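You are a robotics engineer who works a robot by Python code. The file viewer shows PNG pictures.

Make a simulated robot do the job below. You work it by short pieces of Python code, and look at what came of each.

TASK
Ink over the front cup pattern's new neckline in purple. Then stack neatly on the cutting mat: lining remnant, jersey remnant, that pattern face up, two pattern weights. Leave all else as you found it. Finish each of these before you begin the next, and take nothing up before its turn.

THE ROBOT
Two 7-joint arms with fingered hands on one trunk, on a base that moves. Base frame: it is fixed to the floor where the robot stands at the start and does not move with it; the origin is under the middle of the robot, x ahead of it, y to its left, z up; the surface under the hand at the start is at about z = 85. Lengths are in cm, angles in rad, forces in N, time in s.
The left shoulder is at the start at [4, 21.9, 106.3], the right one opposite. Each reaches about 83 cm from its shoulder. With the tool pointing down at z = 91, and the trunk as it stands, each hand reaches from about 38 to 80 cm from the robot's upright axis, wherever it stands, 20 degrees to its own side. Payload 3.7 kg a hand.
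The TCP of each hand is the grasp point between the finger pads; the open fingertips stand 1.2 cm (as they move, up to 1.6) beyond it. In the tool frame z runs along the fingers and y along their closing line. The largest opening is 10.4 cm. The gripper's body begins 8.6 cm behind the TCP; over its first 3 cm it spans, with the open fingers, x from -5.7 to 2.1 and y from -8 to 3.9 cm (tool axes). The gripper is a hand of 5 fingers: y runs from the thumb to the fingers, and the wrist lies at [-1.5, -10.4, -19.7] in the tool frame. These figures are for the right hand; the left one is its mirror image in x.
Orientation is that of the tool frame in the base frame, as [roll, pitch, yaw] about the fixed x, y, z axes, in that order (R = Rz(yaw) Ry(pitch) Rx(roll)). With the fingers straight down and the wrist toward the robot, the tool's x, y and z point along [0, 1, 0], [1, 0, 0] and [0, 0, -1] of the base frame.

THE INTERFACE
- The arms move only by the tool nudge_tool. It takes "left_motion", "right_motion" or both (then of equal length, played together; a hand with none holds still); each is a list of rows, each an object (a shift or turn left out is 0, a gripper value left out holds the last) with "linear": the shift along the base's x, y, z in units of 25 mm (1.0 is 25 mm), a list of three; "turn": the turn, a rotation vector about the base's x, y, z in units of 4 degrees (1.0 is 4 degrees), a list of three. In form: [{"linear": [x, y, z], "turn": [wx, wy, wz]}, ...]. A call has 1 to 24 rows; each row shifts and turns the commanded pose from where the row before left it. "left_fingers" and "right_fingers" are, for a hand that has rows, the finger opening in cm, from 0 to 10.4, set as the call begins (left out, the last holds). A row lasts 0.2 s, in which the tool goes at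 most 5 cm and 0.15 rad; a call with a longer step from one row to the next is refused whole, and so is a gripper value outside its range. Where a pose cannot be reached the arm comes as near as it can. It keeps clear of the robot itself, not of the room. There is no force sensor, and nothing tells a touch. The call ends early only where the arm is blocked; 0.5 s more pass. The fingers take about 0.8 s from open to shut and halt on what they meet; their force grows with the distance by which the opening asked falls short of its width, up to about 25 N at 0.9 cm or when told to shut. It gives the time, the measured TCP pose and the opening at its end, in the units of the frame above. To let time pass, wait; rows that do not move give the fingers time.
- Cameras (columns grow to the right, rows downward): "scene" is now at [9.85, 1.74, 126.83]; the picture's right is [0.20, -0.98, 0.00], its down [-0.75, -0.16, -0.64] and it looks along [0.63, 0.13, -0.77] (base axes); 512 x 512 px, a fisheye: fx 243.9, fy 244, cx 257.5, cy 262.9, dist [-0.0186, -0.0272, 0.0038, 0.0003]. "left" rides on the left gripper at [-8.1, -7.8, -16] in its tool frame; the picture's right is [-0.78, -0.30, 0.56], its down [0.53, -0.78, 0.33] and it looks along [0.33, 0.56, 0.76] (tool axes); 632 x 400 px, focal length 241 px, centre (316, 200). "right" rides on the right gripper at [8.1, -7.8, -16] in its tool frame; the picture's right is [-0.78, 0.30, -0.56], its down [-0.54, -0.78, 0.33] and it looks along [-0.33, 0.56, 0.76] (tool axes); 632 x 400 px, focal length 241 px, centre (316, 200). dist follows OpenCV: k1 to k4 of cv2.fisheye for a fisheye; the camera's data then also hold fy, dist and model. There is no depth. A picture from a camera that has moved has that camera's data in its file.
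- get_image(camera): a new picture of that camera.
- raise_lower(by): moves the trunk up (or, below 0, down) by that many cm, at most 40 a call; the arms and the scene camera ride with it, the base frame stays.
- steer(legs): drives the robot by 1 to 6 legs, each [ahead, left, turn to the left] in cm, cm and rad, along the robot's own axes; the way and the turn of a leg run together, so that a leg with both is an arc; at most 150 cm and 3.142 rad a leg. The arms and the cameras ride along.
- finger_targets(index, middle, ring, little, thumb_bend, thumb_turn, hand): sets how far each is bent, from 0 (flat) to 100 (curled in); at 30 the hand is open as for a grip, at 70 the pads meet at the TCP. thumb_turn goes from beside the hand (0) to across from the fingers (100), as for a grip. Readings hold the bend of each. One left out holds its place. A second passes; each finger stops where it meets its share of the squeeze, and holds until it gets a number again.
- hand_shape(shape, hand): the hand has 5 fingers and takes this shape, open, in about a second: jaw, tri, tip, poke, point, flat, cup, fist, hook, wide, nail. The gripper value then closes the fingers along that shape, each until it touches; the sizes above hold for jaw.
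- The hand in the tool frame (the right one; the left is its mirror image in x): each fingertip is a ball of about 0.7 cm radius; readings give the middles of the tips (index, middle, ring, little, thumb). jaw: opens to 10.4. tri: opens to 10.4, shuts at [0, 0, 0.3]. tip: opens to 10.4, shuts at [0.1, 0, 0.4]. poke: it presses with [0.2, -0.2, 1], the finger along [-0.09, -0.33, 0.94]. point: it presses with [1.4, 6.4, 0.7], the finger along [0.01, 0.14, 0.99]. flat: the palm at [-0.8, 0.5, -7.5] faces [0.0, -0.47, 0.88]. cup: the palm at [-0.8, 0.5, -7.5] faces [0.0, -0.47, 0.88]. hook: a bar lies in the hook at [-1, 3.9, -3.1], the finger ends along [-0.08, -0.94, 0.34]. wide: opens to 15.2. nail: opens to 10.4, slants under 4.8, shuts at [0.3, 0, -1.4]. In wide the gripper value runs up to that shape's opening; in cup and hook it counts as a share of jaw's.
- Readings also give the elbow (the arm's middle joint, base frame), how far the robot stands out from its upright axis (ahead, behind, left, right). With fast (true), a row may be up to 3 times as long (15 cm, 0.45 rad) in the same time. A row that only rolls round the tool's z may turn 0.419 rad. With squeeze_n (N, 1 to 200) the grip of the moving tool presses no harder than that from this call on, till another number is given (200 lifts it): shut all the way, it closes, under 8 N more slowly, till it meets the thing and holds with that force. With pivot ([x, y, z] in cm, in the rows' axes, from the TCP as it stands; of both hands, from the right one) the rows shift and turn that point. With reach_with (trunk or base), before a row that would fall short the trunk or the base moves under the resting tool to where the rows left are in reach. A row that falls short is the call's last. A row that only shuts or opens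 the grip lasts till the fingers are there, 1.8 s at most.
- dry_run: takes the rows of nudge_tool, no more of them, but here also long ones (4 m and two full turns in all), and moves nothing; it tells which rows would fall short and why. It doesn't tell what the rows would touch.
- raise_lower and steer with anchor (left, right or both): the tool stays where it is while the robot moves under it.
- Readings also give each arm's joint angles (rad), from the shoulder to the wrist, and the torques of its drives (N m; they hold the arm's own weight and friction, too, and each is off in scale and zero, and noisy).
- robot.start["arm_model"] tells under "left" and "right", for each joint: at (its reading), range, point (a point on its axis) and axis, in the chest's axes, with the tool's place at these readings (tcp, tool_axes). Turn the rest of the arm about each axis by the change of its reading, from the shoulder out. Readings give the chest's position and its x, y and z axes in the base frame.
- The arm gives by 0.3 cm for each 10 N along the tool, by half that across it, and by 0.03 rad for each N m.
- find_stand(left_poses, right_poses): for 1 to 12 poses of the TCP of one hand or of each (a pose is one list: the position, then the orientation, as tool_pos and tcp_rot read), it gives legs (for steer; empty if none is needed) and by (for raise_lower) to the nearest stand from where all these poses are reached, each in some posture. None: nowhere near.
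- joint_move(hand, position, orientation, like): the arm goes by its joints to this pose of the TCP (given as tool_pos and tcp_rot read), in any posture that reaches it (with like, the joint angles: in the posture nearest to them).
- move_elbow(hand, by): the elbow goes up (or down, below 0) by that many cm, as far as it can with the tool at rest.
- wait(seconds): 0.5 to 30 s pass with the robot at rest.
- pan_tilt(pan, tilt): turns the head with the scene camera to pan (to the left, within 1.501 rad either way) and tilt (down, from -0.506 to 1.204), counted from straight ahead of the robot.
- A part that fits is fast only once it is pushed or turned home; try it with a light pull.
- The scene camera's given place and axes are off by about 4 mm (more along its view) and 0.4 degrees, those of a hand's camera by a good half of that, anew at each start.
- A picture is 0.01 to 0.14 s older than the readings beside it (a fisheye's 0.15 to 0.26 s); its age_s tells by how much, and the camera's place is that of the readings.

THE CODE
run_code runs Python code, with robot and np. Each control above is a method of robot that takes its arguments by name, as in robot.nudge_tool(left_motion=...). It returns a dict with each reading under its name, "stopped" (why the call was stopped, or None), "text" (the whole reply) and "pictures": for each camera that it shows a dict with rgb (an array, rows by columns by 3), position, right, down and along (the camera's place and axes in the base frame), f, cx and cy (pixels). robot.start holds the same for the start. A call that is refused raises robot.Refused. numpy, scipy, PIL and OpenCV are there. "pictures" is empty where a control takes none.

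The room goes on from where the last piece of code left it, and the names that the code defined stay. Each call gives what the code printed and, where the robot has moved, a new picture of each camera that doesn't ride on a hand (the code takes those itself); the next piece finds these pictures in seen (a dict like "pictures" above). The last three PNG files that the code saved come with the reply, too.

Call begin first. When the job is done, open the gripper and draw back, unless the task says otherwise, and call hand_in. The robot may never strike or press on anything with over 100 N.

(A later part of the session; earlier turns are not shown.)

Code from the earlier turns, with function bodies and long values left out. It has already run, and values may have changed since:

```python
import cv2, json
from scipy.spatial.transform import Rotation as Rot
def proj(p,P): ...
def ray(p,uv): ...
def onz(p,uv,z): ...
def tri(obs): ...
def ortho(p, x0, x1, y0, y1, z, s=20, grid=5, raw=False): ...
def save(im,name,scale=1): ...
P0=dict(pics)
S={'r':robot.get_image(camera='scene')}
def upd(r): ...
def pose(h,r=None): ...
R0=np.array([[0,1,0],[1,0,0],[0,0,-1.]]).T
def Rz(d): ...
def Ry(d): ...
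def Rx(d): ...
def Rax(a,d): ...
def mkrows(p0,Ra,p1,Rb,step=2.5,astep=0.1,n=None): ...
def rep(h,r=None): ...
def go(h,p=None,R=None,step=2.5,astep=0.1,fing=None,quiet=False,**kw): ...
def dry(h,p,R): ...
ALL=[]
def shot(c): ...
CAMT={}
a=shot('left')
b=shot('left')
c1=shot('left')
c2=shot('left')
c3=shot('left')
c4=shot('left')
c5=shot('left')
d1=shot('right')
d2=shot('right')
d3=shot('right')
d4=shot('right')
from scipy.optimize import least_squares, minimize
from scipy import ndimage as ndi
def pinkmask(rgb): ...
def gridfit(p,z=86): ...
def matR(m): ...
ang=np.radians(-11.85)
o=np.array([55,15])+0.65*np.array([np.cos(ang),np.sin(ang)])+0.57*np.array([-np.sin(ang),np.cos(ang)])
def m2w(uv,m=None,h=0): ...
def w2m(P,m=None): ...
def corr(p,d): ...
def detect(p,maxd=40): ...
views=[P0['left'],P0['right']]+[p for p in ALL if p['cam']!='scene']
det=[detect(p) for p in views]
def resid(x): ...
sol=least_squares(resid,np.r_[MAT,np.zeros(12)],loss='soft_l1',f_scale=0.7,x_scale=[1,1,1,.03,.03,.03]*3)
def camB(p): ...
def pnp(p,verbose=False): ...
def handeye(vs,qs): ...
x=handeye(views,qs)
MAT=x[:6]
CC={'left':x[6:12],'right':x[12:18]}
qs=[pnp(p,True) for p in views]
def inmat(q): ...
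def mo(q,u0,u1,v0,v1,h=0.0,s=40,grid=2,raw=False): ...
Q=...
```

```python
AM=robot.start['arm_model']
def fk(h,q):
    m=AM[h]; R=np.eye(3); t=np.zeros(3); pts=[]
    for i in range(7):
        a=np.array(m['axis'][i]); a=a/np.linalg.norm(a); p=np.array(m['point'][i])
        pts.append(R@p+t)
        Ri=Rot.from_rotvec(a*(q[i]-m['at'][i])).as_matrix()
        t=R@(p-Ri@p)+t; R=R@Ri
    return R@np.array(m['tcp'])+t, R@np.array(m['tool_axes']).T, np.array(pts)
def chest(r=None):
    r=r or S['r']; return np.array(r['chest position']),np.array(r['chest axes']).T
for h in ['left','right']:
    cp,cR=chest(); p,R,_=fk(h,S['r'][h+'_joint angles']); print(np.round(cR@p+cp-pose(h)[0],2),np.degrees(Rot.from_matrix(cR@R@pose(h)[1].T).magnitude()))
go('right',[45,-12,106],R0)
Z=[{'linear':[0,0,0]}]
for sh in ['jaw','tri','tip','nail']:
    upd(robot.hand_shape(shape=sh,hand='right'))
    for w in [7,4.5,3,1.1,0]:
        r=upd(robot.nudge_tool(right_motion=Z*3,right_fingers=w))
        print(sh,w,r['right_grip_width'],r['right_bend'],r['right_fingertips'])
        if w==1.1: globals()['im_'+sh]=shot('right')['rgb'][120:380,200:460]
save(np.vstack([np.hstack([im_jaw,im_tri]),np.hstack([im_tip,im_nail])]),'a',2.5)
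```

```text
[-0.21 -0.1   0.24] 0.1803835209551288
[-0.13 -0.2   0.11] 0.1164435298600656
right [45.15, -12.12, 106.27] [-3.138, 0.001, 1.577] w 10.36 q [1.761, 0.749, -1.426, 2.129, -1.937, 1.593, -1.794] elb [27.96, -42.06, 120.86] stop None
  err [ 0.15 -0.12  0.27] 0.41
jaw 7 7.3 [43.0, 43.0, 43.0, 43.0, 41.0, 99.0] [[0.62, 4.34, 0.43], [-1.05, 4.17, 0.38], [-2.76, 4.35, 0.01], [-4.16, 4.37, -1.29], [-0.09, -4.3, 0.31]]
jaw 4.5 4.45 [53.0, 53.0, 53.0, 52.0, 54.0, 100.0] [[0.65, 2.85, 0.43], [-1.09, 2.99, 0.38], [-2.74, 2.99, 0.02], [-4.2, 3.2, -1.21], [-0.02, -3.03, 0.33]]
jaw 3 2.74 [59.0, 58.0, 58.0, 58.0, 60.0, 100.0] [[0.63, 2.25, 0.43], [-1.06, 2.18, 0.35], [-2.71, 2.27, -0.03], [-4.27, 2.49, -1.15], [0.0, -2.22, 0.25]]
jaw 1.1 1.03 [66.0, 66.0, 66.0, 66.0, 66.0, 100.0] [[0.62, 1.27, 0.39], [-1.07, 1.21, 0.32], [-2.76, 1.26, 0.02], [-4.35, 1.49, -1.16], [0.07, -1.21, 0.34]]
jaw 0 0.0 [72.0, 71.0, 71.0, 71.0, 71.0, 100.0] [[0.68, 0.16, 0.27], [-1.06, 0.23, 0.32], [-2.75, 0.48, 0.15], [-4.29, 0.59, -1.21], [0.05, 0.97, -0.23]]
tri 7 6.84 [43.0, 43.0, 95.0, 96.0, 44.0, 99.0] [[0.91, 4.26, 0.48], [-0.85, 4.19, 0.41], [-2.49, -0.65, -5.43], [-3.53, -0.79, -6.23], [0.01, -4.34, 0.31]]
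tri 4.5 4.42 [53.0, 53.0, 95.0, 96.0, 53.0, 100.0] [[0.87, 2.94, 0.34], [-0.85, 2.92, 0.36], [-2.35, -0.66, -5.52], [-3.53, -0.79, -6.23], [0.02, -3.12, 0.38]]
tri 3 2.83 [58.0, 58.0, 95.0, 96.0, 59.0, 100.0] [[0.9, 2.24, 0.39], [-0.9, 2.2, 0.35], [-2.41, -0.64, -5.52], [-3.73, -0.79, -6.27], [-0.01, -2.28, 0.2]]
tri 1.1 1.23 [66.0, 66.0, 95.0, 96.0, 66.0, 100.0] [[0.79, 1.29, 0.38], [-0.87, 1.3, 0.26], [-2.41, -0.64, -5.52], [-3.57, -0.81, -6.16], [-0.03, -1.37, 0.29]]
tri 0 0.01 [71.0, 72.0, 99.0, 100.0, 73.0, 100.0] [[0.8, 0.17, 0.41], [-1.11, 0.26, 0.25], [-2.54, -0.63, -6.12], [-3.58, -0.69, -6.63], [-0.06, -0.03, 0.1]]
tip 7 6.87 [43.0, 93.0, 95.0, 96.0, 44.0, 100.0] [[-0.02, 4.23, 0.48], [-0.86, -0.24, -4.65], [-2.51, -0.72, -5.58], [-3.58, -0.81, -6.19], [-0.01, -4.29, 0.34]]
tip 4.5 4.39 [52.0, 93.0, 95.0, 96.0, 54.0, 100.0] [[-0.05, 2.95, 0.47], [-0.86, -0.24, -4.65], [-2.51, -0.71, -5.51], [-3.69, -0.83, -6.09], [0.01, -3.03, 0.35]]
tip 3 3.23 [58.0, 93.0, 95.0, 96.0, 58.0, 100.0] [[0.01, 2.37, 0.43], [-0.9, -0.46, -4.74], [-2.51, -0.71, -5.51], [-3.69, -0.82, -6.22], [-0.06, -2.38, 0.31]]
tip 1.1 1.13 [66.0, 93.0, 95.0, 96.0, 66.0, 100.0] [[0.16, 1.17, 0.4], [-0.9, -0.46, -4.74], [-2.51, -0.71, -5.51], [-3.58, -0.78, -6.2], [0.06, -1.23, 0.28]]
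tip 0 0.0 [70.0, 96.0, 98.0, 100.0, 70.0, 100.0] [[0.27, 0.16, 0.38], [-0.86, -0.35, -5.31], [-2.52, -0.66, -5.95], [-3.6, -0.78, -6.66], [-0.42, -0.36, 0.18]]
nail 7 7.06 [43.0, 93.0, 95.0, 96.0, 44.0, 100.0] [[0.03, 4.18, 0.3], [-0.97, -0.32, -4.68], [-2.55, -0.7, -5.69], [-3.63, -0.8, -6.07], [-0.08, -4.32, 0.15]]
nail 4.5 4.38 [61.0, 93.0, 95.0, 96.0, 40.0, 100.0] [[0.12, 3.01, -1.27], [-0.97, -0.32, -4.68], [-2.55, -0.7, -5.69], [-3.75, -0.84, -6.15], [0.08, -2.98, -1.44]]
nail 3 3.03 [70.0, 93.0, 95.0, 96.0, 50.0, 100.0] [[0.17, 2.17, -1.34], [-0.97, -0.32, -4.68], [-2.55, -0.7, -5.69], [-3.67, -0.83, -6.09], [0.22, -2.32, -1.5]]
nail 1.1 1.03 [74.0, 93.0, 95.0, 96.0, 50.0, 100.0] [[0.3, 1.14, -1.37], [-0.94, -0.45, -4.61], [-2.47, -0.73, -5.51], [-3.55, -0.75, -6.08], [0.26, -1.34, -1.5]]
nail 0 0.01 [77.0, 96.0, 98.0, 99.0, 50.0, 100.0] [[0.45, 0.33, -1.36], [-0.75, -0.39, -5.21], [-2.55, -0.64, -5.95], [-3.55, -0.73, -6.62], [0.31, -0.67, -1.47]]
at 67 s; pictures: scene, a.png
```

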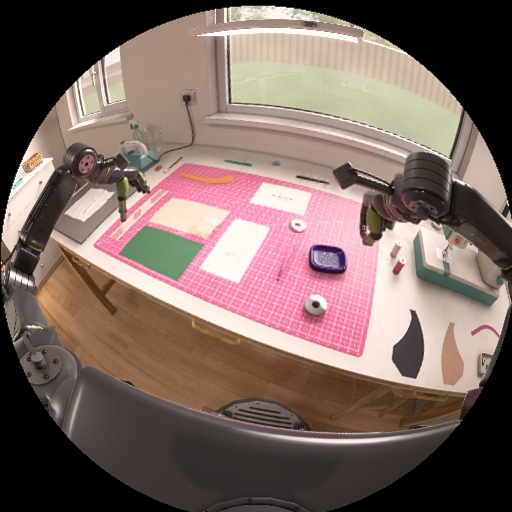

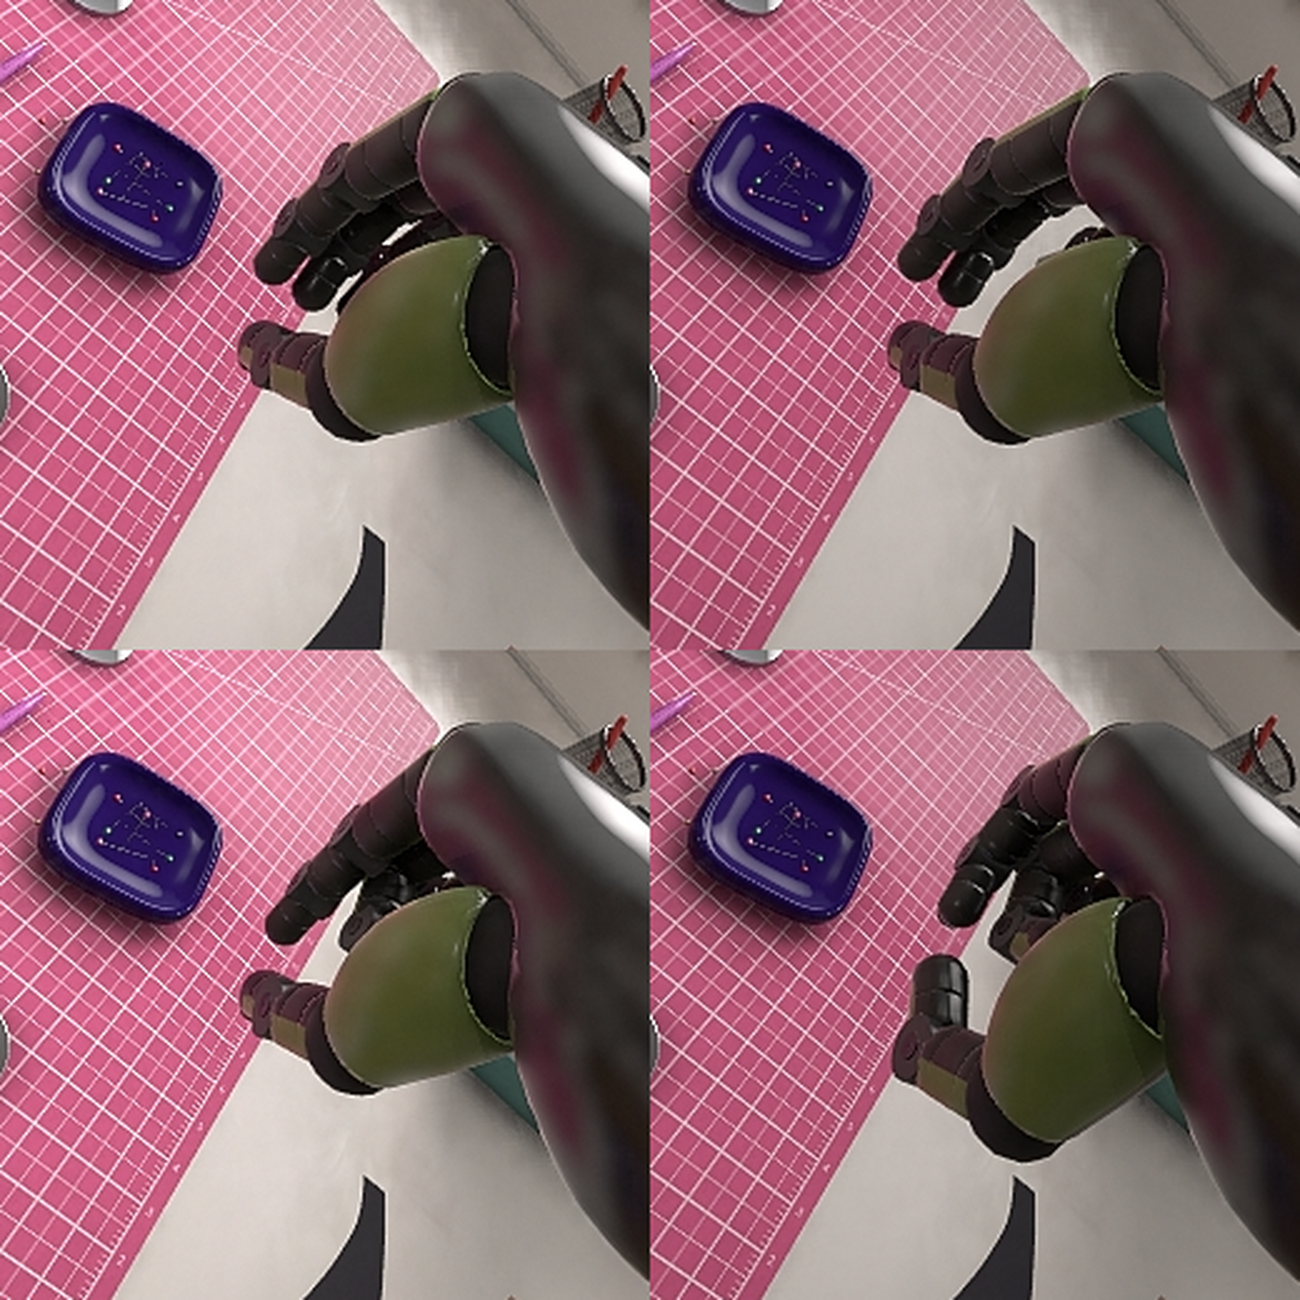

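```python
def ik(h,p,R,q0,cp=None,cR=None,margin=0.05,wq=0.02):
    if cp is None: cp,cR=chest()
    pt=cR.T@(np.array(p)-cp); Rt=cR.T@R
    rg=np.array(AM[h]['range']); lo=rg[:,0]+margin; hi=rg[:,1]-margin; lo[3]=0.3
    q0=np.clip(q0,lo+1e-3,hi-1e-3)
    def f(q):
        a,b,_=fk(h,q); return np.r_[a-pt,Rot.from_matrix(b@Rt.T).as_rotvec()*20,wq*(q-q0)]
    s=least_squares(f,q0,bounds=(lo,hi),max_nfev=60)
    a,b,pts=fk(h,s.x)
    return s.x,np.linalg.norm(s.fun[:6]),pts@cR.T+cp
MR=matR(MAT); U=MR[:,0]; V=MR[:,1]; UP=np.array([0,0,1.])
def toolR(ydeg,h='right',roll=0,pitch=0):
    # ydeg: heading of the tool's y in the mat frame; roll>0: index side down; pitch>0: fingers point forward (wrist lower)
    R=Rz(np.degrees(MAT[3])+ydeg)@R0
    R=R@Ry(-roll if h=='right' else roll)
    y=Rz(np.degrees(MAT[3])+ydeg)@np.array([1.,0,0]); 
    return Rax(np.cross(y,UP),pitch)@R
print(np.round(toolR(-90,roll=30),2)); print(np.round(toolR(0,pitch=30),2))
q0=np.array(S['r']['right_joint angles']); cp,cR=chest(); print(cp)
for dz in [0,-8]:
  for dx,dy in [(0,0),(5,5),(8,10),(5,15)]:
    for yd in [-90,90]:
        q,e,pts=ik('right',m2w([3.5,-13.25,1.1]),toolR(yd),q0,cp+[dx,dy,dz],cR)
        print(dz,dx,dy,yd,np.round(q,2),round(e,2),np.round(pts[3]),np.round(pts[5]))
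upd(robot.pan_tilt(pan=0,tilt=1.2)); sc=shot('scene'); save(sc['rgb'],'a',2.5)
upd(robot.pan_tilt(pan=0.204,tilt=0.871))
```

```text
[[ 0.85 -0.2  -0.49]
 [-0.18 -0.98  0.1 ]
 [-0.5   0.   -0.87]]
[[ 0.2   0.85  0.49]
 [ 0.98 -0.18 -0.1 ]
 [-0.    0.5  -0.87]]
[  0.14   0.16 116.06]
0 0 0 -90 [ 1.39 -0.35 -1.57  0.43 -2.07  1.9  -0.63] 2.37 [ 33.  -9. 111.] [ 54.  10. 107.]
0 0 0 90 [ 1.87  0.17 -2.43  1.51 -1.57  0.1  -2.95] 5.96 [ 35. -26. 124.] [ 48.  -8. 105.]
0 5 5 -90 [ 1.47 -0.14 -1.78  0.86 -1.75  1.96 -0.39] 0.0 [ 40. -11. 112.] [ 57.  12. 106.]
0 5 5 90 [ 1.96  0.29 -2.52  1.72 -1.62  0.05 -2.95] 4.59 [ 38. -25. 126.] [ 50.  -8. 105.]
0 8 10 -90 [ 1.5   0.09 -1.8   1.23 -1.7   1.96 -0.23] 0.0 [ 44. -13. 113.] [ 57.  12. 106.]
0 8 10 90 [ 1.98  0.47 -2.52  1.85 -1.74  0.1  -2.95] 4.28 [ 39. -25. 126.] [ 50.  -7. 105.]
0 5 15 -90 [ 1.47  0.19 -1.75  1.19 -1.81  1.96 -0.37] 0.0 [ 40. -11. 113.] [ 57.  12. 106.]
0 5 15 90 [ 1.95  0.58 -2.52  1.82 -1.85  0.11 -2.95] 6.1 [ 35. -23. 125.] [ 48.  -6. 105.]
-8 0 0 -90 [ 1.6  -0.35 -1.79  0.46 -1.73  1.96 -0.64] 2.0 [ 33.  -9. 109.] [ 55.  10. 107.]
-8 0 0 90 [ 1.94  0.29 -2.22  1.6  -1.57  0.33 -2.95] 6.8 [ 33. -30. 118.] [ 47.  -8. 104.]
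-8 5 5 -90 [ 1.71 -0.13 -1.94  0.93 -1.45  1.96 -0.39] 0.0 [ 40. -11. 112.] [ 57.  12. 106.]
-8 5 5 90 [ 2.07  0.4  -2.36  1.82 -1.57  0.24 -2.95] 5.72 [ 36. -28. 121.] [ 48.  -7. 105.]
-8 8 10 -90 [ 1.74  0.09 -1.9   1.28 -1.46  1.96 -0.24] 0.0 [ 43. -13. 113.] [ 57.  12. 106.]
-8 8 10 90 [ 2.19  0.49 -2.52  1.97 -1.62  0.15 -2.95] 5.55 [ 36. -26. 123.] [ 49.  -7. 105.]
-8 5 15 -90 [ 1.72  0.19 -1.88  1.25 -1.56  1.96 -0.37] 0.0 [ 40. -11. 112.] [ 57.  12. 106.]
-8 5 15 90 [ 2.16  0.61 -2.52  1.94 -1.73  0.19 -2.95] 7.37 [ 32. -24. 122.] [ 47.  -6. 104.]
at 71 s; pictures: scene, a.png
```

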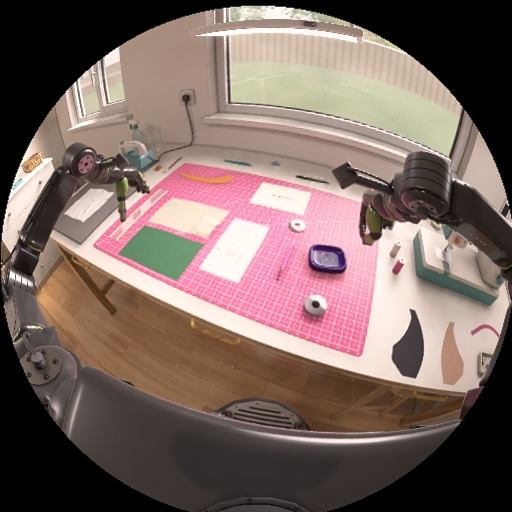

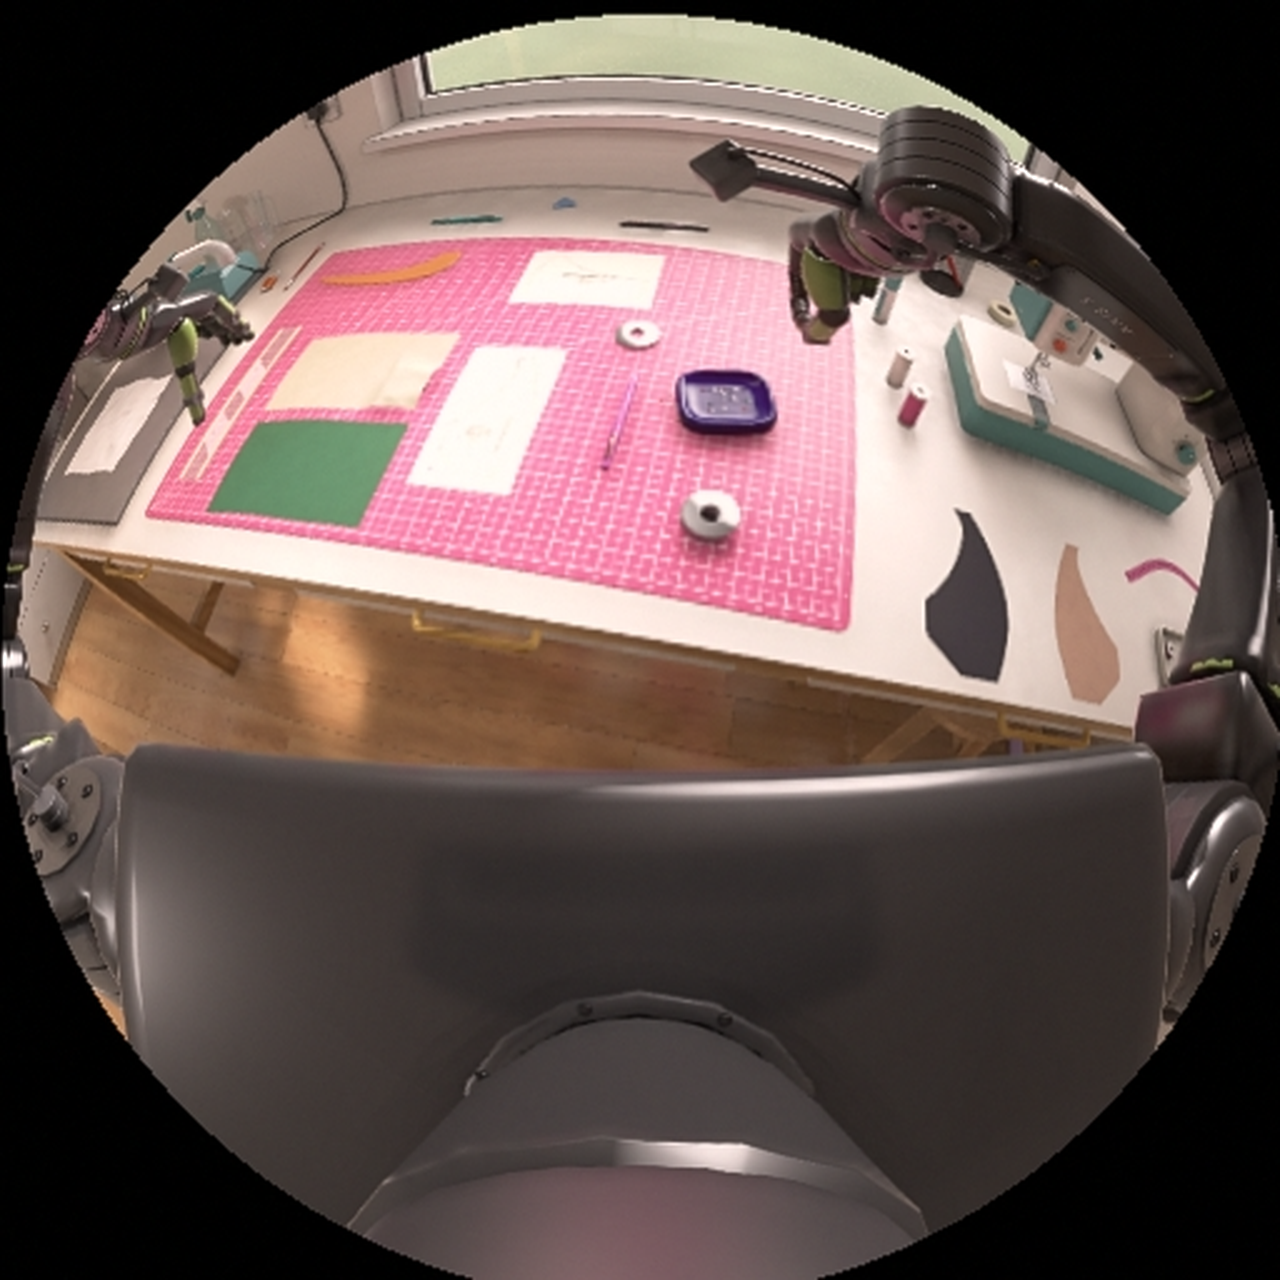

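```python
upd(robot.hand_shape(shape='tri',hand='right'))
upd(robot.pan_tilt(pan=1.4,tilt=0.9)); s1=shot('scene'); save(s1['rgb'],'a',2)
upd(robot.pan_tilt(pan=-1.3,tilt=0.9)); s2=shot('scene'); save(s2['rgb'],'b',2)
upd(robot.pan_tilt(pan=0.0,tilt=0.871))
print(S['r']['stands out'])
print(w2m(onz(sc,np.array([[237,670],[870,760]])/2.5,0)), w2m(onz(sc,np.array([[480,648]])/2.5,80)), w2m(onz(sc,np.array([[480,612]])/2.5,85.2)))
print(w2m([0,0,0]))
```

```text
[57.5, 34.5, 59.0, 48.5]
[[-20.24056992  96.8671844  -85.43623528]
 [ -7.44465722 -71.73707936 -85.42923992]] [[-25.53118559  -4.54958853  -5.42921555]] [[-23.86343158  -5.3837069   -0.22952795]]
[-51.39073466 -26.56869273 -85.42234746]
at 80 s; pictures: scene, a.png, b.png
```

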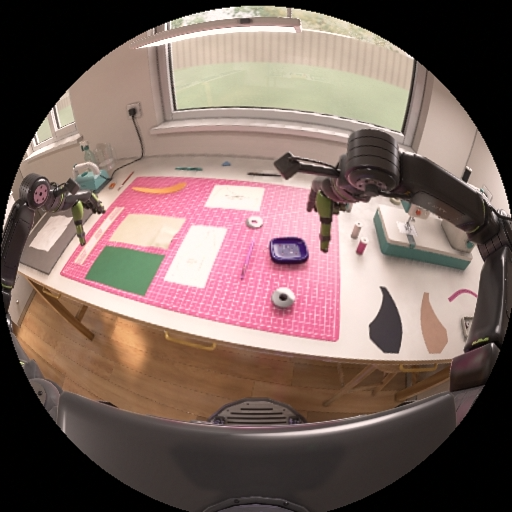

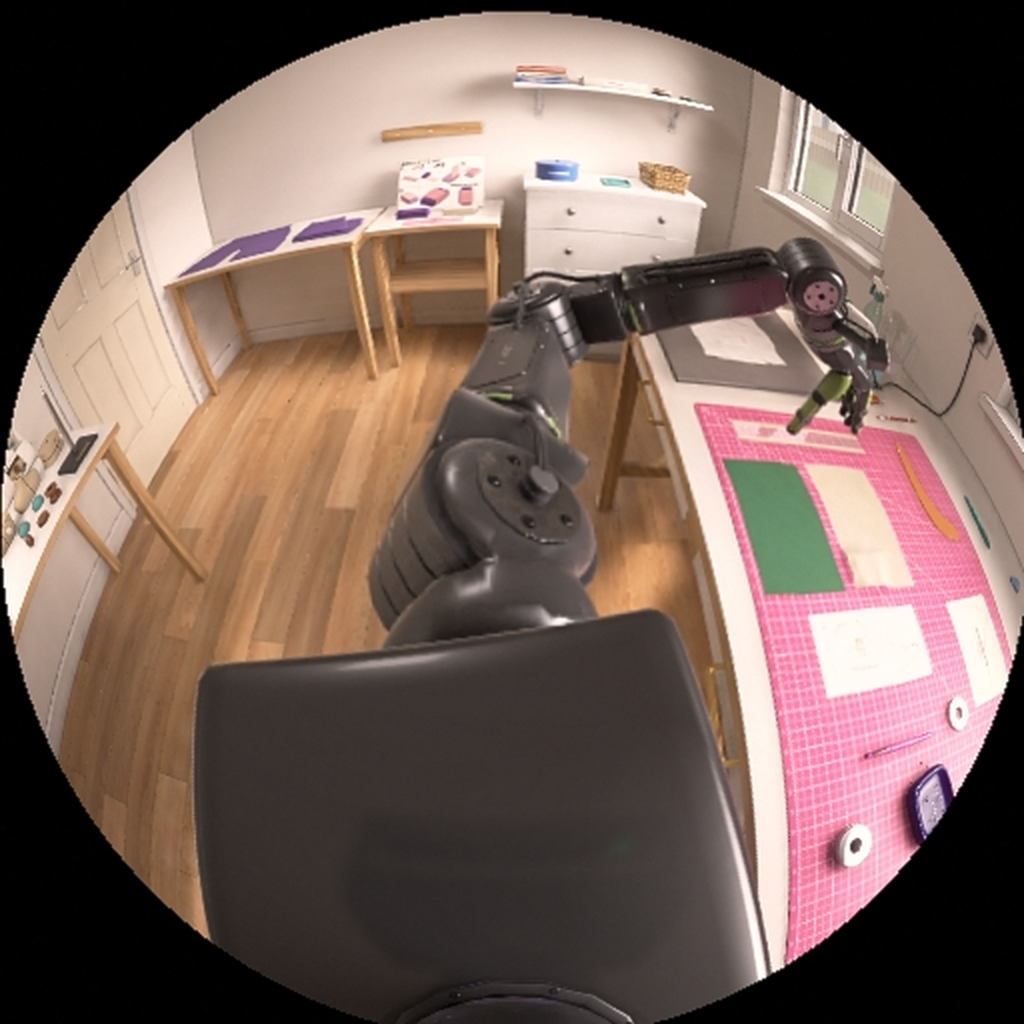

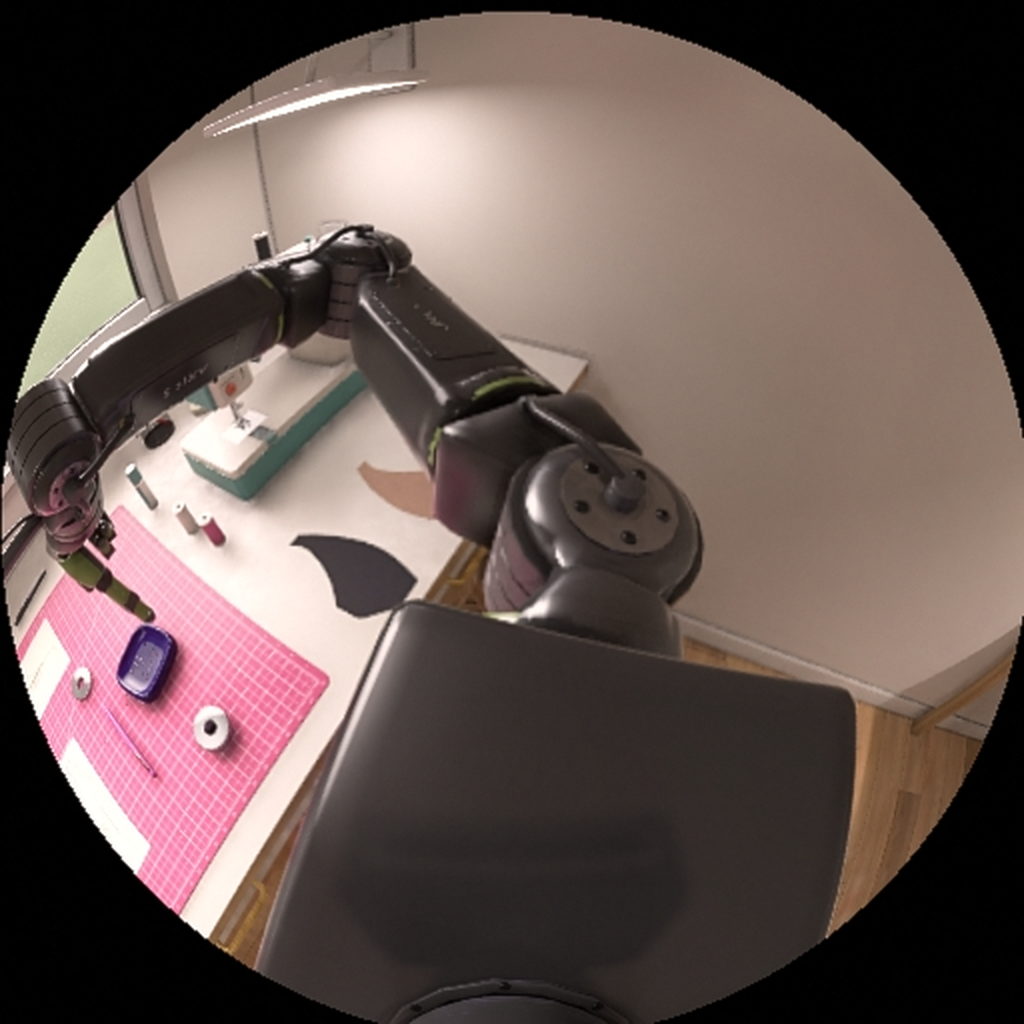

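```python
def stand(u,v,z,hd=0):
    p=m2w([u,v]); p[2]=z; return p,Rz(np.degrees(MAT[3])+hd)
q0=np.array([1.5,0.2,-1.6,1.2,-2,1.7,-0.4])
for (u,v,z,hd) in [(-49,-8,116,0),(-49,0,116,0),(-49,0,122,0),(-49,5,122,0),(-49,0,122,-15),(-47,0,122,0)]:
    cp,cR=stand(u,v,z,hd)
    q,e,pts=ik('right',m2w([3.5,-13.25,1.1]),toolR(-90),q0,cp,cR,margin=0.12)
    print((u,v,z,hd),np.round(q,2),round(e,2),np.round(w2m(pts[3])),np.round(w2m(pts[5])))
cp,cR=stand(-49,0,120)
for roll in [50]:
  for yd in [-60,-30,0,30,60,90,120,150]:
    R=toolR(yd,roll=roll)
    for tp in [(9.85,1.2),(-8.7,5.9)]:
        p=m2w(tp)-R@[6,0,0.5]
        q,e,pts=ik('right',p,R,q0,cp,cR,margin=0.12)
        print(roll,yd,np.round(q,2),round(e,2),'elb',np.round(w2m(pts[3])),'wr',np.round(w2m(pts[5])),'cam',np.round(w2m(p+R@CAMT['right'][0])))
```

```text
(-49, -8, 116, 0) [ 1.5  -0.05 -1.83  1.01 -1.81  1.89 -0.52] 0.0 [-14. -27.  28.] [ 2. -3. 21.]
(-49, 0, 116, 0) [ 1.5   0.2  -1.8   1.25 -1.88  1.89 -0.53] 0.0 [-14. -26.  28.] [ 2. -3. 21.]
(-49, 0, 122, 0) [ 1.36  0.17 -1.78  1.15 -2.    1.83 -0.54] 0.0 [-14. -25.  30.] [ 2. -3. 21.]
(-49, 5, 122, 0) [ 1.38  0.31 -1.79  1.26 -2.01  1.8  -0.57] 0.0 [-15. -25.  30.] [ 2. -3. 21.]
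(-49, 0, 122, -15) [ 1.33 -0.26 -1.8   0.7  -2.07  1.74 -0.81] 0.0 [-20. -20.  29.] [ 2. -3. 21.]
(-47, 0, 122, 0) [ 1.36  0.21 -1.78  1.27 -1.99  1.85 -0.47] 0.0 [-12. -27.  30.] [ 2. -3. 21.]
50 -60 [ 1.46 -0.28 -1.92  0.55 -1.86  1.89 -1.64] 8.68 elb [-15. -11.  31.] wr [ 5.  8. 24.] cam [18. 15.  9.]
50 -60 [ 1.63 -0.28 -2.11  1.13 -1.24  1.89 -1.07] 5.86 elb [-15. -12.  35.] wr [-7. 13. 23.] cam [-1. 20.  9.]
50 -30 [ 1.29 -0.28 -1.59  0.66 -2.61  1.89 -2.08] 4.57 elb [-16. -11.  26.] wr [ 2. 11. 21.] cam [10. 17.  9.]
50 -30 [ 1.62 -0.28 -2.07  1.33 -1.65  1.89 -1.37] 4.84 elb [-15. -12.  35.] wr [-13.  15.  22.] cam [-9. 22.  9.]
50 0 [ 1.36 -0.28 -1.89  0.75 -2.5   1.64 -2.26] 0.0 elb [-16. -11.  28.] wr [-1. 12. 19.] cam [ 2. 15.  9.]
50 0 [ 1.58 -0.28 -2.06  1.51 -2.05  1.89 -1.64] 2.1 elb [-15. -12.  34.] wr [-19.  14.  20.] cam [-17.  20.   9.]
50 30 [ 1.67 -0.13 -2.31  1.27 -2.36  1.2  -2.1 ] 0.0 elb [-14. -16.  36.] wr [-5.  5. 19.] cam [-4.  9.  9.]
50 30 [ 1.61 -0.23 -2.14  1.76 -2.38  1.76 -1.82] 0.0 elb [-15. -13.  35.] wr [-23.  10.  19.] cam [-22.  14.   9.]
50 60 [ 1.78  0.01 -2.45  1.48 -2.74  0.77 -2.04] 0.14 elb [-14. -21.  40.] wr [-5. -2. 19.] cam [-6.  1.  9.]
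50 60 [ 1.91 -0.27 -2.43  2.   -2.64  1.29 -1.68] 0.0 elb [-16. -12.  43.] wr [-23.   2.  19.] cam [-25.   6.   9.]
50 90 [ 0.8   0.27 -0.88  1.42 -2.41  0.76  2.06] 0.0 elb [-22. -29.  14.] wr [-1. -9. 19.] cam [-4. -7.  9.]
50 90 [ 0.52  0.33 -0.95  2.04 -2.74  1.04  2.4 ] 2.06 elb [-29. -31.   9.] wr [-17.  -6.  20.] cam [-23.  -2.   9.]
50 120 [ 0.95  0.26 -0.92  1.1  -1.54  0.91  1.1 ] 0.0 elb [-19. -29.  18.] wr [  6. -13.  19.] cam [  2. -13.   9.]
50 120 [ 0.92  0.52 -1.33  1.91 -2.13  0.61  2.03] 0.0 elb [-22. -36.  18.] wr [-13.  -8.  19.] cam [-17.  -8.   9.]
50 150 [ 1.2  -0.05 -0.75  0.3  -1.43  1.49  0.34] 0.38 elb [-15. -19.  25.] wr [ 13. -13.  19.] cam [ 10. -15.   9.]
50 150 [ 0.93  0.42 -1.2   1.61 -1.33  0.96  1.03] 0.0 elb [-21. -33.  17.] wr [-5. -9. 19.] cam [ -9. -10.   9.]
at 80 s; pictures: none, as the robot has not moved
```

```python
for (u,v,z,hd) in [(-50,10,120,0),(-52,10,122,0),(-50,8,124,8)]:
  cp,cR=stand(u,v,z,hd)
  q,e,pts=ik('right',m2w([3.5,-13.25,1.1]),toolR(-90),np.array([1.5,0.2,-1.6,1.2,-2,1.7,-0.4]),cp,cR,margin=0.12)
  print((u,v,z,hd),np.round(q,2),round(e,2),np.round(w2m(pts[3])),np.round(w2m(pts[5])))
  for roll in [55]:
   for yd in [45,60,70]:
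    R=toolR(yd,roll=roll)
    for tp in [(9.85,1.2),(-8.7,5.9)]:
        p=m2w(tp)-R@[6,0,0.5]
        q,e,pts=ik('right',p,R,np.array([1.5,0.2,-1.8,1.5,-2.4,1.2,-2.2]),cp,cR,margin=0.12)
        print('   ',roll,yd,np.round(q,2),round(e,2),'elb',np.round(w2m(pts[3])),'wr',np.round(w2m(pts[5])),'cam',np.round(w2m(p+R@CAMT['right'][0])))
```

```text
(-50, 10, 120, 0) [ 1.42  0.43 -1.8   1.3  -2.02  1.78 -0.65] 0.0 [-17. -23.  30.] [ 2. -3. 21.]
    55 45 [ 1.76  0.16 -2.45  1.58 -2.74  1.02 -2.03] 0.07 elb [-15. -16.  39.] wr [-6.  3. 18.] cam [-6.  6.  8.]
    55 45 [ 1.67  0.07 -2.32  2.12 -2.74  1.68 -1.88] 0.0 elb [-14. -13.  37.] wr [-25.   7.  18.] cam [-25.  11.   8.]
    55 60 [ 1.7   0.34 -2.25  1.57 -2.74  0.78 -2.43] 2.57 elb [-16. -21.  37.] wr [-4. -0. 20.] cam [-7.  2.  8.]
    55 60 [ 1.86 -0.   -2.45  2.17 -2.74  1.43 -1.83] 2.17 elb [-15. -11.  42.] wr [-24.   6.  19.] cam [-25.   6.   8.]
    55 70 [ 1.48  0.54 -1.92  1.58 -2.74  0.6  -2.88] 2.38 elb [-18. -27.  32.] wr [-3. -4. 20.] cam [-7. -1.  8.]
    55 70 [ 1.92  0.01 -2.45  2.17 -2.74  1.28 -1.93] 4.2 elb [-16. -11.  44.] wr [-23.   5.  21.] cam [-25.   4.   8.]
(-52, 10, 122, 0) [ 1.39  0.36 -1.8   1.15 -2.04  1.72 -0.72] 0.0 [-18. -21.  31.] [ 2. -3. 21.]
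    55 45 [ 1.69  0.13 -2.45  1.45 -2.74  0.96 -2.05] 0.26 elb [-17. -15.  39.] wr [-6.  3. 18.] cam [-6.  6.  8.]
    55 45 [ 1.68  0.03 -2.4   2.03 -2.74  1.58 -1.82] 0.0 elb [-16. -12.  39.] wr [-25.   7.  18.] cam [-25.  11.   8.]
    55 60 [ 1.63  0.31 -2.23  1.44 -2.74  0.71 -2.46] 2.69 elb [-17. -20.  37.] wr [-4. -0. 20.] cam [-7.  2.  8.]
    55 60 [ 1.8   0.01 -2.45  2.06 -2.74  1.37 -1.89] 2.79 elb [-17. -11.  42.] wr [-24.   6.  20.] cam [-25.   6.   8.]
    55 70 [ 1.45  0.49 -1.93  1.44 -2.74  0.52 -2.88] 2.47 elb [-20. -25.  33.] wr [-3. -4. 20.] cam [-7. -1.  8.]
    55 70 [ 1.86  0.03 -2.45  2.07 -2.74  1.2  -2.  ] 4.74 elb [-17. -12.  44.] wr [-23.   6.  21.] cam [-25.   4.   8.]
(-50, 8, 124, 8) [ 1.35  0.56 -1.81  1.38 -2.03  1.74 -0.53] 0.0 [-14. -25.  32.] [ 2. -3. 21.]
    55 45 [ 1.67  0.25 -2.45  1.58 -2.74  1.12 -2.01] 0.89 elb [-11. -15.  40.] wr [-6.  3. 18.] cam [-6.  6.  8.]
    55 45 [ 1.58  0.08 -2.4   2.07 -2.74  1.75 -1.75] 0.0 elb [-12. -10.  37.] wr [-25.   7.  18.] cam [-25.  11.   8.]
    55 60 [ 1.72  0.31 -2.45  1.59 -2.74  0.87 -2.19] 3.51 elb [-12. -17.  42.] wr [-4.  1. 21.] cam [-7.  2.  8.]
    55 60 [ 1.69  0.06 -2.45  2.12 -2.74  1.56 -1.83] 2.84 elb [-12. -10.  41.] wr [-24.   6.  20.] cam [-25.   6.   8.]
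    55 70 [ 1.4   0.66 -1.89  1.6  -2.74  0.65 -2.88] 3.81 elb [-15. -27.  34.] wr [-2. -4. 22.] cam [-7. -1.  8.]
    55 70 [ 1.76  0.08 -2.45  2.14 -2.74  1.42 -1.93] 4.85 elb [-12. -10.  43.] wr [-23.   6.  21.] cam [-25.   4.   8.]
at 80 s; pictures: none, as the robot has not moved
```

```python
for (u,v,z,hd) in [(-50,10,120,0),(-51,5,120,0)]:
  cp,cR=stand(u,v,z,hd)
  q,e,pts=ik('right',m2w([3.5,-13.25,1.1]),toolR(-90),np.array([1.3,0.4,-1.5,1.2,1.1,-1.7,2.4]),cp,cR,margin=0.12)
  print((u,v,z,hd),np.round(q,2),round(e,2),np.round(w2m(pts[3])),np.round(w2m(pts[5])))
  for roll in [55]:
   for yd in [45,60,70,90]:
    R=toolR(yd,roll=roll)
    for tp in [(9.85,1.2),(-8.7,5.9)]:
        p=m2w(tp)-R@[6,0,0.5]
        q,e,pts=ik('right',p,R,np.array([1.2,0.4,-1.4,1.5,0,-1.2,0.7]),cp,cR,margin=0.12)
        print('   ',roll,yd,np.round(q,2),round(e,2),'elb',np.round(w2m(pts[3])),'wr',np.round(w2m(pts[5])),'cam',np.round(w2m(p+R@CAMT['right'][0])))
```

```text
(-50, 10, 120, 0) [ 1.33  0.44 -1.64  1.3   1.   -1.86  2.45] 0.0 [-17. -24.  27.] [ 2. -3. 21.]
    55 45 [ 1.19  0.43 -1.6   1.58  0.09 -1.19  0.4 ] 0.0 elb [-19. -23.  24.] wr [-6.  2. 18.] cam [-6.  6.  8.]
    55 45 [ 1.06  0.37 -1.72  2.12 -0.09 -1.79  0.54] 0.0 elb [-20. -22.  19.] wr [-25.   7.  18.] cam [-25.  11.   8.]
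    55 60 [ 1.24  0.54 -1.67  1.63  0.12 -0.89  0.33] 0.0 elb [-20. -27.  25.] wr [-6. -2. 18.] cam [-7.  2.  8.]
    55 60 [ 1.09  0.52 -1.76  2.2  -0.11 -1.5   0.45] 0.0 elb [-21. -26.  21.] wr [-25.   3.  18.] cam [-25.   6.   8.]
    55 70 [ 1.31  0.59 -1.75  1.62  0.14 -0.66  0.29] 0.0 elb [-20. -28.  27.] wr [-5. -4. 18.] cam [-7. -1.  8.]
    55 70 [ 1.07  0.62 -1.73  2.23 -0.12 -1.27  0.34] 0.0 elb [-23. -29.  21.] wr [-24.   0.  18.] cam [-25.   4.   8.]
    55 90 [ 1.48  0.62 -2.    1.52 -0.04 -0.17  0.47] 0.0 elb [-19. -29.  31.] wr [-2. -9. 18.] cam [-5. -7.  8.]
    55 90 [ 1.21  0.77 -1.83  2.2  -0.08 -0.77  0.25] 0.0 elb [-24. -33.  26.] wr [-21.  -5.  18.] cam [-23.  -2.   8.]
(-51, 5, 120, 0) [ 1.34  0.29 -1.65  1.17  1.02 -1.87  2.46] 0.0 [-17. -24.  27.] [ 2. -3. 21.]
    55 45 [ 1.19  0.28 -1.59  1.45  0.1  -1.21  0.4 ] 0.0 elb [-18. -24.  23.] wr [-6.  2. 18.] cam [-6.  6.  8.]
    55 45 [ 1.07  0.21 -1.71  1.97 -0.05 -1.8   0.54] 0.0 elb [-20. -22.  19.] wr [-25.   7.  18.] cam [-25.  11.   8.]
    55 60 [ 1.24  0.39 -1.66  1.52  0.13 -0.92  0.32] 0.0 elb [-19. -27.  25.] wr [-6. -2. 18.] cam [-7.  2.  8.]
    55 60 [ 1.04  0.35 -1.68  2.07 -0.1  -1.53  0.39] 0.0 elb [-21. -26.  19.] wr [-25.   3.  18.] cam [-25.   6.   8.]
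    55 70 [ 1.23  0.45 -1.63  1.52  0.17 -0.72  0.18] 0.0 elb [-20. -29.  25.] wr [-5. -4. 18.] cam [-7. -1.  8.]
    55 70 [ 1.07  0.44 -1.7   2.11 -0.09 -1.32  0.32] 0.0 elb [-21. -29.  20.] wr [-24.   0.  18.] cam [-25.   4.   8.]
    55 90 [ 1.48  0.48 -1.99  1.44  0.05 -0.22  0.43] 0.0 elb [-18. -30.  31.] wr [-2. -9. 18.] cam [-5. -7.  8.]
    55 90 [ 1.25  0.58 -1.85  2.11 -0.04 -0.85  0.29] 0.0 elb [-21. -33.  25.] wr [-21.  -5.  18.] cam [-23.  -2.   8.]
at 80 s; pictures: none, as the robot has not moved
```

```python
upd(robot.raise_lower(by=4))
def drive(u,v,hd=0):
    x,y,th=S['r']['robot x, y, heading']; tgt=m2w([u,v])[:2]; H=MAT[3]+np.radians(hd); legs=[]
    if abs(H-th)>0.01: legs.append([0,0,H-th]); th=H
    d=tgt-[x,y]; legs.append([d[0]*np.cos(th)+d[1]*np.sin(th),-d[0]*np.sin(th)+d[1]*np.cos(th),0])
    r=upd(robot.steer(legs=[[float(k) for k in l] for l in legs]))
    x,y,th=r['robot x, y, heading']; print('stop',r['stopped'],'at',np.round(w2m([x,y,MAT[2]]),1),np.degrees(th-MAT[3]),r['chest position'])
drive(-51,6)
rep('left');rep('right')
l=pnp(shot('left'),True); r_=pnp(shot('right'),True)
save(np.vstack([l['rgb'],r_['rgb']]),'a',1.6)
```

```text
stop None at [-51.3   6.    0. ] 0.13565057579838616 [7.13, 32.26, 120.13]
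left [64.18, 63.27, 108.04] [3.137, -0.001, 1.365] w 10.37 q [1.011, 1.276, -0.627, 1.765, 1.244, -1.386, 0.363] elb [30.47, 80.41, 115.95] stop None
right [48.6, 11.24, 110.21] [-3.139, 0.002, 1.375] w 10.3 q [1.758, 0.747, -1.421, 2.131, -1.939, 1.599, -1.794] elb [25.95, -14.62, 125.13] stop None
pnp 19 0.017 [-0.   -0.35 -0.05]
few 0
at 85 s; pictures: scene, a.png
```

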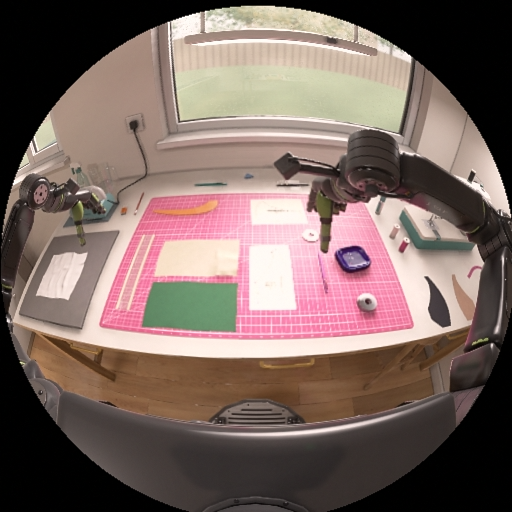

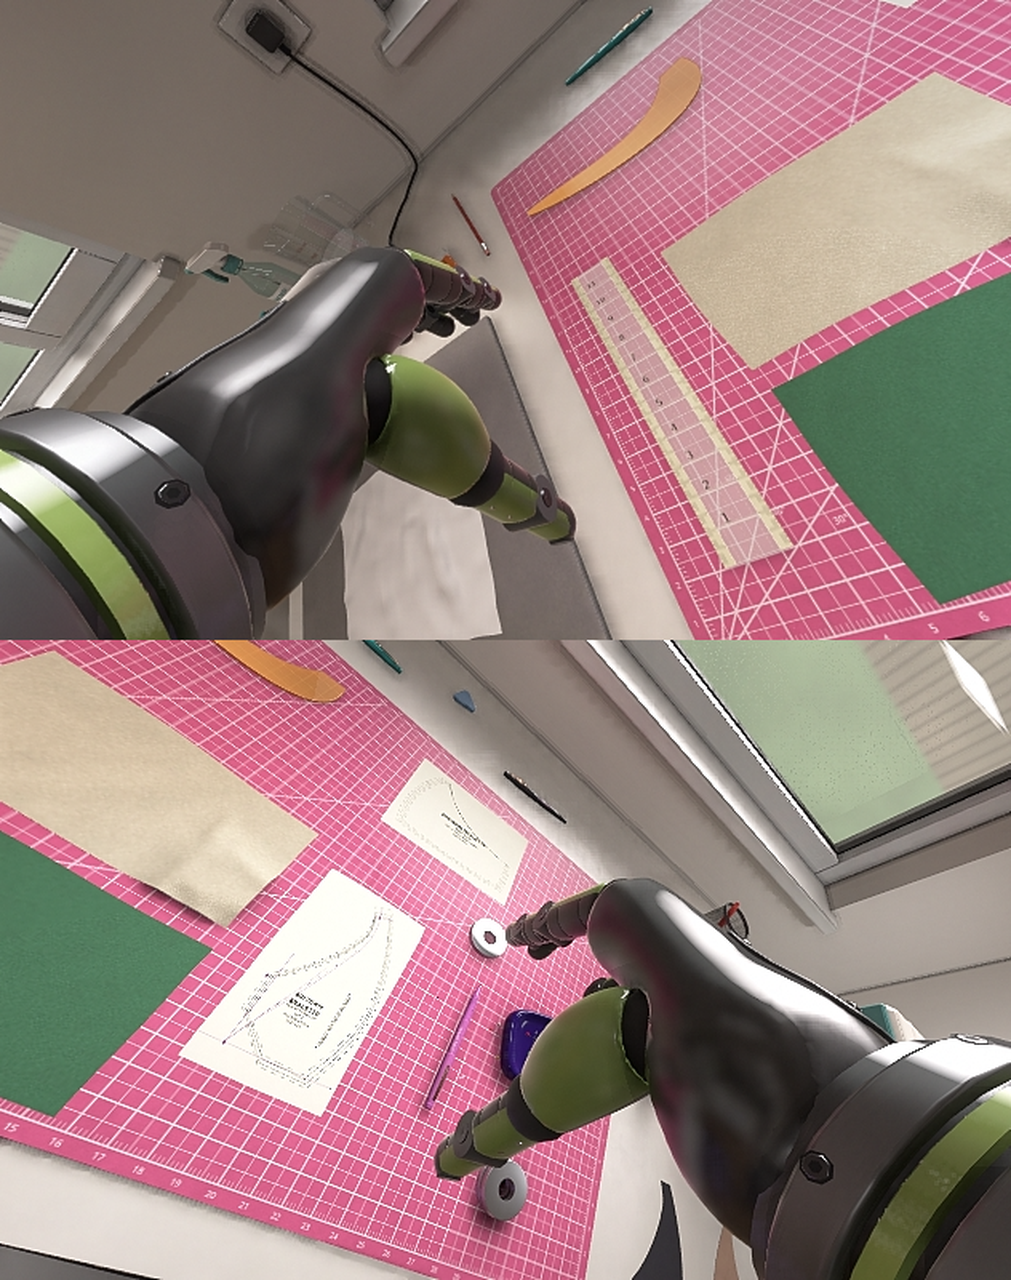

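```python
def fkw(h,q):
    cp,cR=chest(); p,R,pts=fk(h,q); return cR@p+cp,cR@R,pts@cR.T+cp
def eul(R): return Rot.from_matrix(R).as_euler('xyz').tolist()
def jm(h,q):
    p,R,_=fkw(h,q); r=upd(robot.joint_move(hand=h,position=p.tolist(),orientation=eul(R),like=[float(k) for k in q])); rep(h); return r
qa=np.array(S['r']['right_joint angles'])
way=[qa,np.array([1.6,0.6,-1.45,1.6,-1.2,0.7,-1.0]),np.array([1.5,0.55,-1.45,1.5,-0.3,-0.5,0.0]),np.array([1.45,0.5,-1.45,1.5,0.7,-1.3,1.1])]
for A,B in zip(way[:-1],way[1:]):
    for t in [0.33,0.66,1]:
        p,R,pts=fkw('right',A+(B-A)*t); print(np.round(w2m(p)),np.round(w2m(p+R@CAMT['right'][0])),np.round(w2m(pts[3])),np.round(R[:,2],2))
```

```text
[-6.  2. 24.] [-8.  3. 44.] [-22. -34.  39.] [-0.12  0.5  -0.86]
[-3.  9. 27.] [-1.  0. 45.] [-21. -33.  37.] [-0.08  0.88 -0.47]
[ 3. 12. 32.] [ 7. -4. 42.] [-20. -32.  36.] [0.17 0.99 0.03]
[ 8. 12. 39.] [ 9. -8. 38.] [-19. -31.  35.] [0.49 0.71 0.5 ]
[15.  7. 42.] [ 8. -9. 32.] [-19. -31.  34.] [0.79 0.16 0.58]
[21. -2. 38.] [ 6. -7. 27.] [-19. -30.  33.] [ 0.89 -0.39  0.24]
[21. -5. 31.] [ 3. -2. 26.] [-19. -30.  33.] [ 0.79 -0.53 -0.3 ]
[19. -6. 23.] [ 2.  2. 27.] [-19. -29.  32.] [ 0.5  -0.41 -0.76]
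[13. -6. 15.] [ 3.  3. 29.] [-18. -29.  32.] [ 0.14 -0.13 -0.98]
at 85 s; pictures: none, as the robot has not moved
```

```python
upd(robot.nudge_tool(right_motion=Z*3,right_fingers=3))
way[-1]=np.array([1.5,0.5,-1.45,1.55,0.75,-1.35,1.1])
for A,B in zip(way[:-1],way[1:]):
    for t in [0.5,1]:
        jm('right',A+(B-A)*t)
```

```text
right [52.12, 22.23, 110.99] [-2.546, -0.605, 0.867] w 2.9 q [1.663, 0.674, -1.405, 1.869, -1.578, 1.171, -1.395] elb [28.13, -13.38, 122.53] stop None
right [61.2, 26.21, 117.32] [-1.531, -0.513, -0.187] w 2.9 q [1.552, 0.6, -1.388, 1.604, -1.243, 0.735, -0.99] elb [29.88, -11.82, 120.11] stop None
right [69.18, 22.47, 126.77] [-0.882, 0.335, -0.714] w 2.9 q [1.552, 0.581, -1.45, 1.564, -0.803, 0.093, -0.447] elb [30.1, -11.22, 120.12] stop None
right [75.89, 9.51, 123.93] [-0.112, 1.328, -0.529] w 2.9 q [1.555, 0.562, -1.539, 1.511, -0.339, -0.524, 0.103] elb [30.73, -10.59, 120.48] stop None
right [74.21, 5.94, 113.63] [2.47, 0.761, 1.65] w 2.9 q [1.543, 0.536, -1.506, 1.531, 0.241, -0.911, 0.59] elb [31.15, -9.97, 119.81] stop None
right [65.97, 7.69, 103.42] [2.981, 0.094, 1.329] w 2.9 q [1.517, 0.511, -1.48, 1.559, 0.764, -1.328, 1.115] elb [31.52, -9.5, 119.63] stop None
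at 97 s; pictures: scene
```

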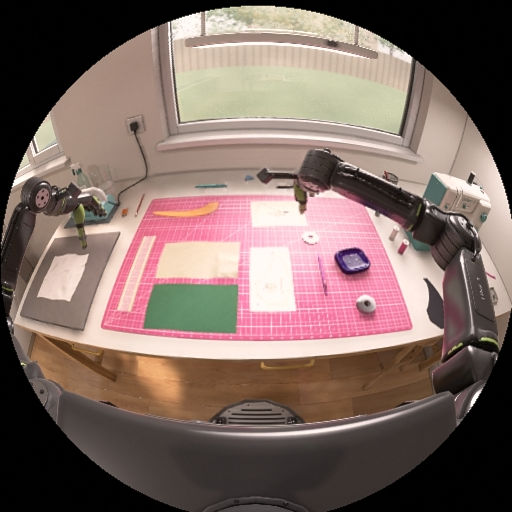

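```python
def gom(h,m,R=None,**kw): return go(h,m2w(np.array(m,float)),R,**kw)
def mp(h): return w2m(pose(h)[0])
cal=[]
for m,yd in [([4,-8,10],0),([2,-10,9],-30),([3,-12,8],-60),([3.5,-13.25,7],-90)]:
    gom('right',m,toolR(yd),step=2,astep=0.08); p=shot('right'); cal.append((p,pnp(p,True)))
save(p['rgb'],'a',2.5)
```

```text
right [57.72, 6.74, 95.52] [-3.14, 0.005, 1.359] w 2.9 q [1.375, 0.7, -1.471, 1.799, 0.827, -1.302, 1.176] elb [27.07, -13.81, 115.45] stop None
  err [-0.28 -0.08  0.08] 0.43
pnp 83 0.053 [-0.01 -0.04 -0.07]
right [55.72, 5.46, 94.31] [3.142, -0.001, 0.844] w 2.9 q [1.337, 0.621, -1.47, 1.808, 0.735, -1.655, 1.67] elb [28.5, -12.2, 114.37] stop None
  err [ 0.09  0.18 -0.12] 0.19
pnp 91 0.06 [-0.09 -0.08 -0.06]
right [56.49, 3.02, 93.38] [3.14, 0.0, 0.315] w 2.9 q [1.304, 0.487, -1.422, 1.58, 0.757, -1.909, 2.018] elb [31.07, -8.54, 112.98] stop None
  err [ 0.29 -0.09 -0.05] 0.16
pnp 119 0.046 [-0.21 -0.09 -0.07]
right [56.16, 1.58, 92.45] [-3.141, 0.004, -0.206] w 2.9 q [1.527, 0.363, -1.777, 1.299, 1.213, -1.869, 2.496] elb [34.08, -5.66, 119.11] stop None
  err [-0.27 -0.21  0.02] 0.23
pnp 132 0.053 [-0.11  0.04 -0.06]
at 104 s; pictures: scene, a.png
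```

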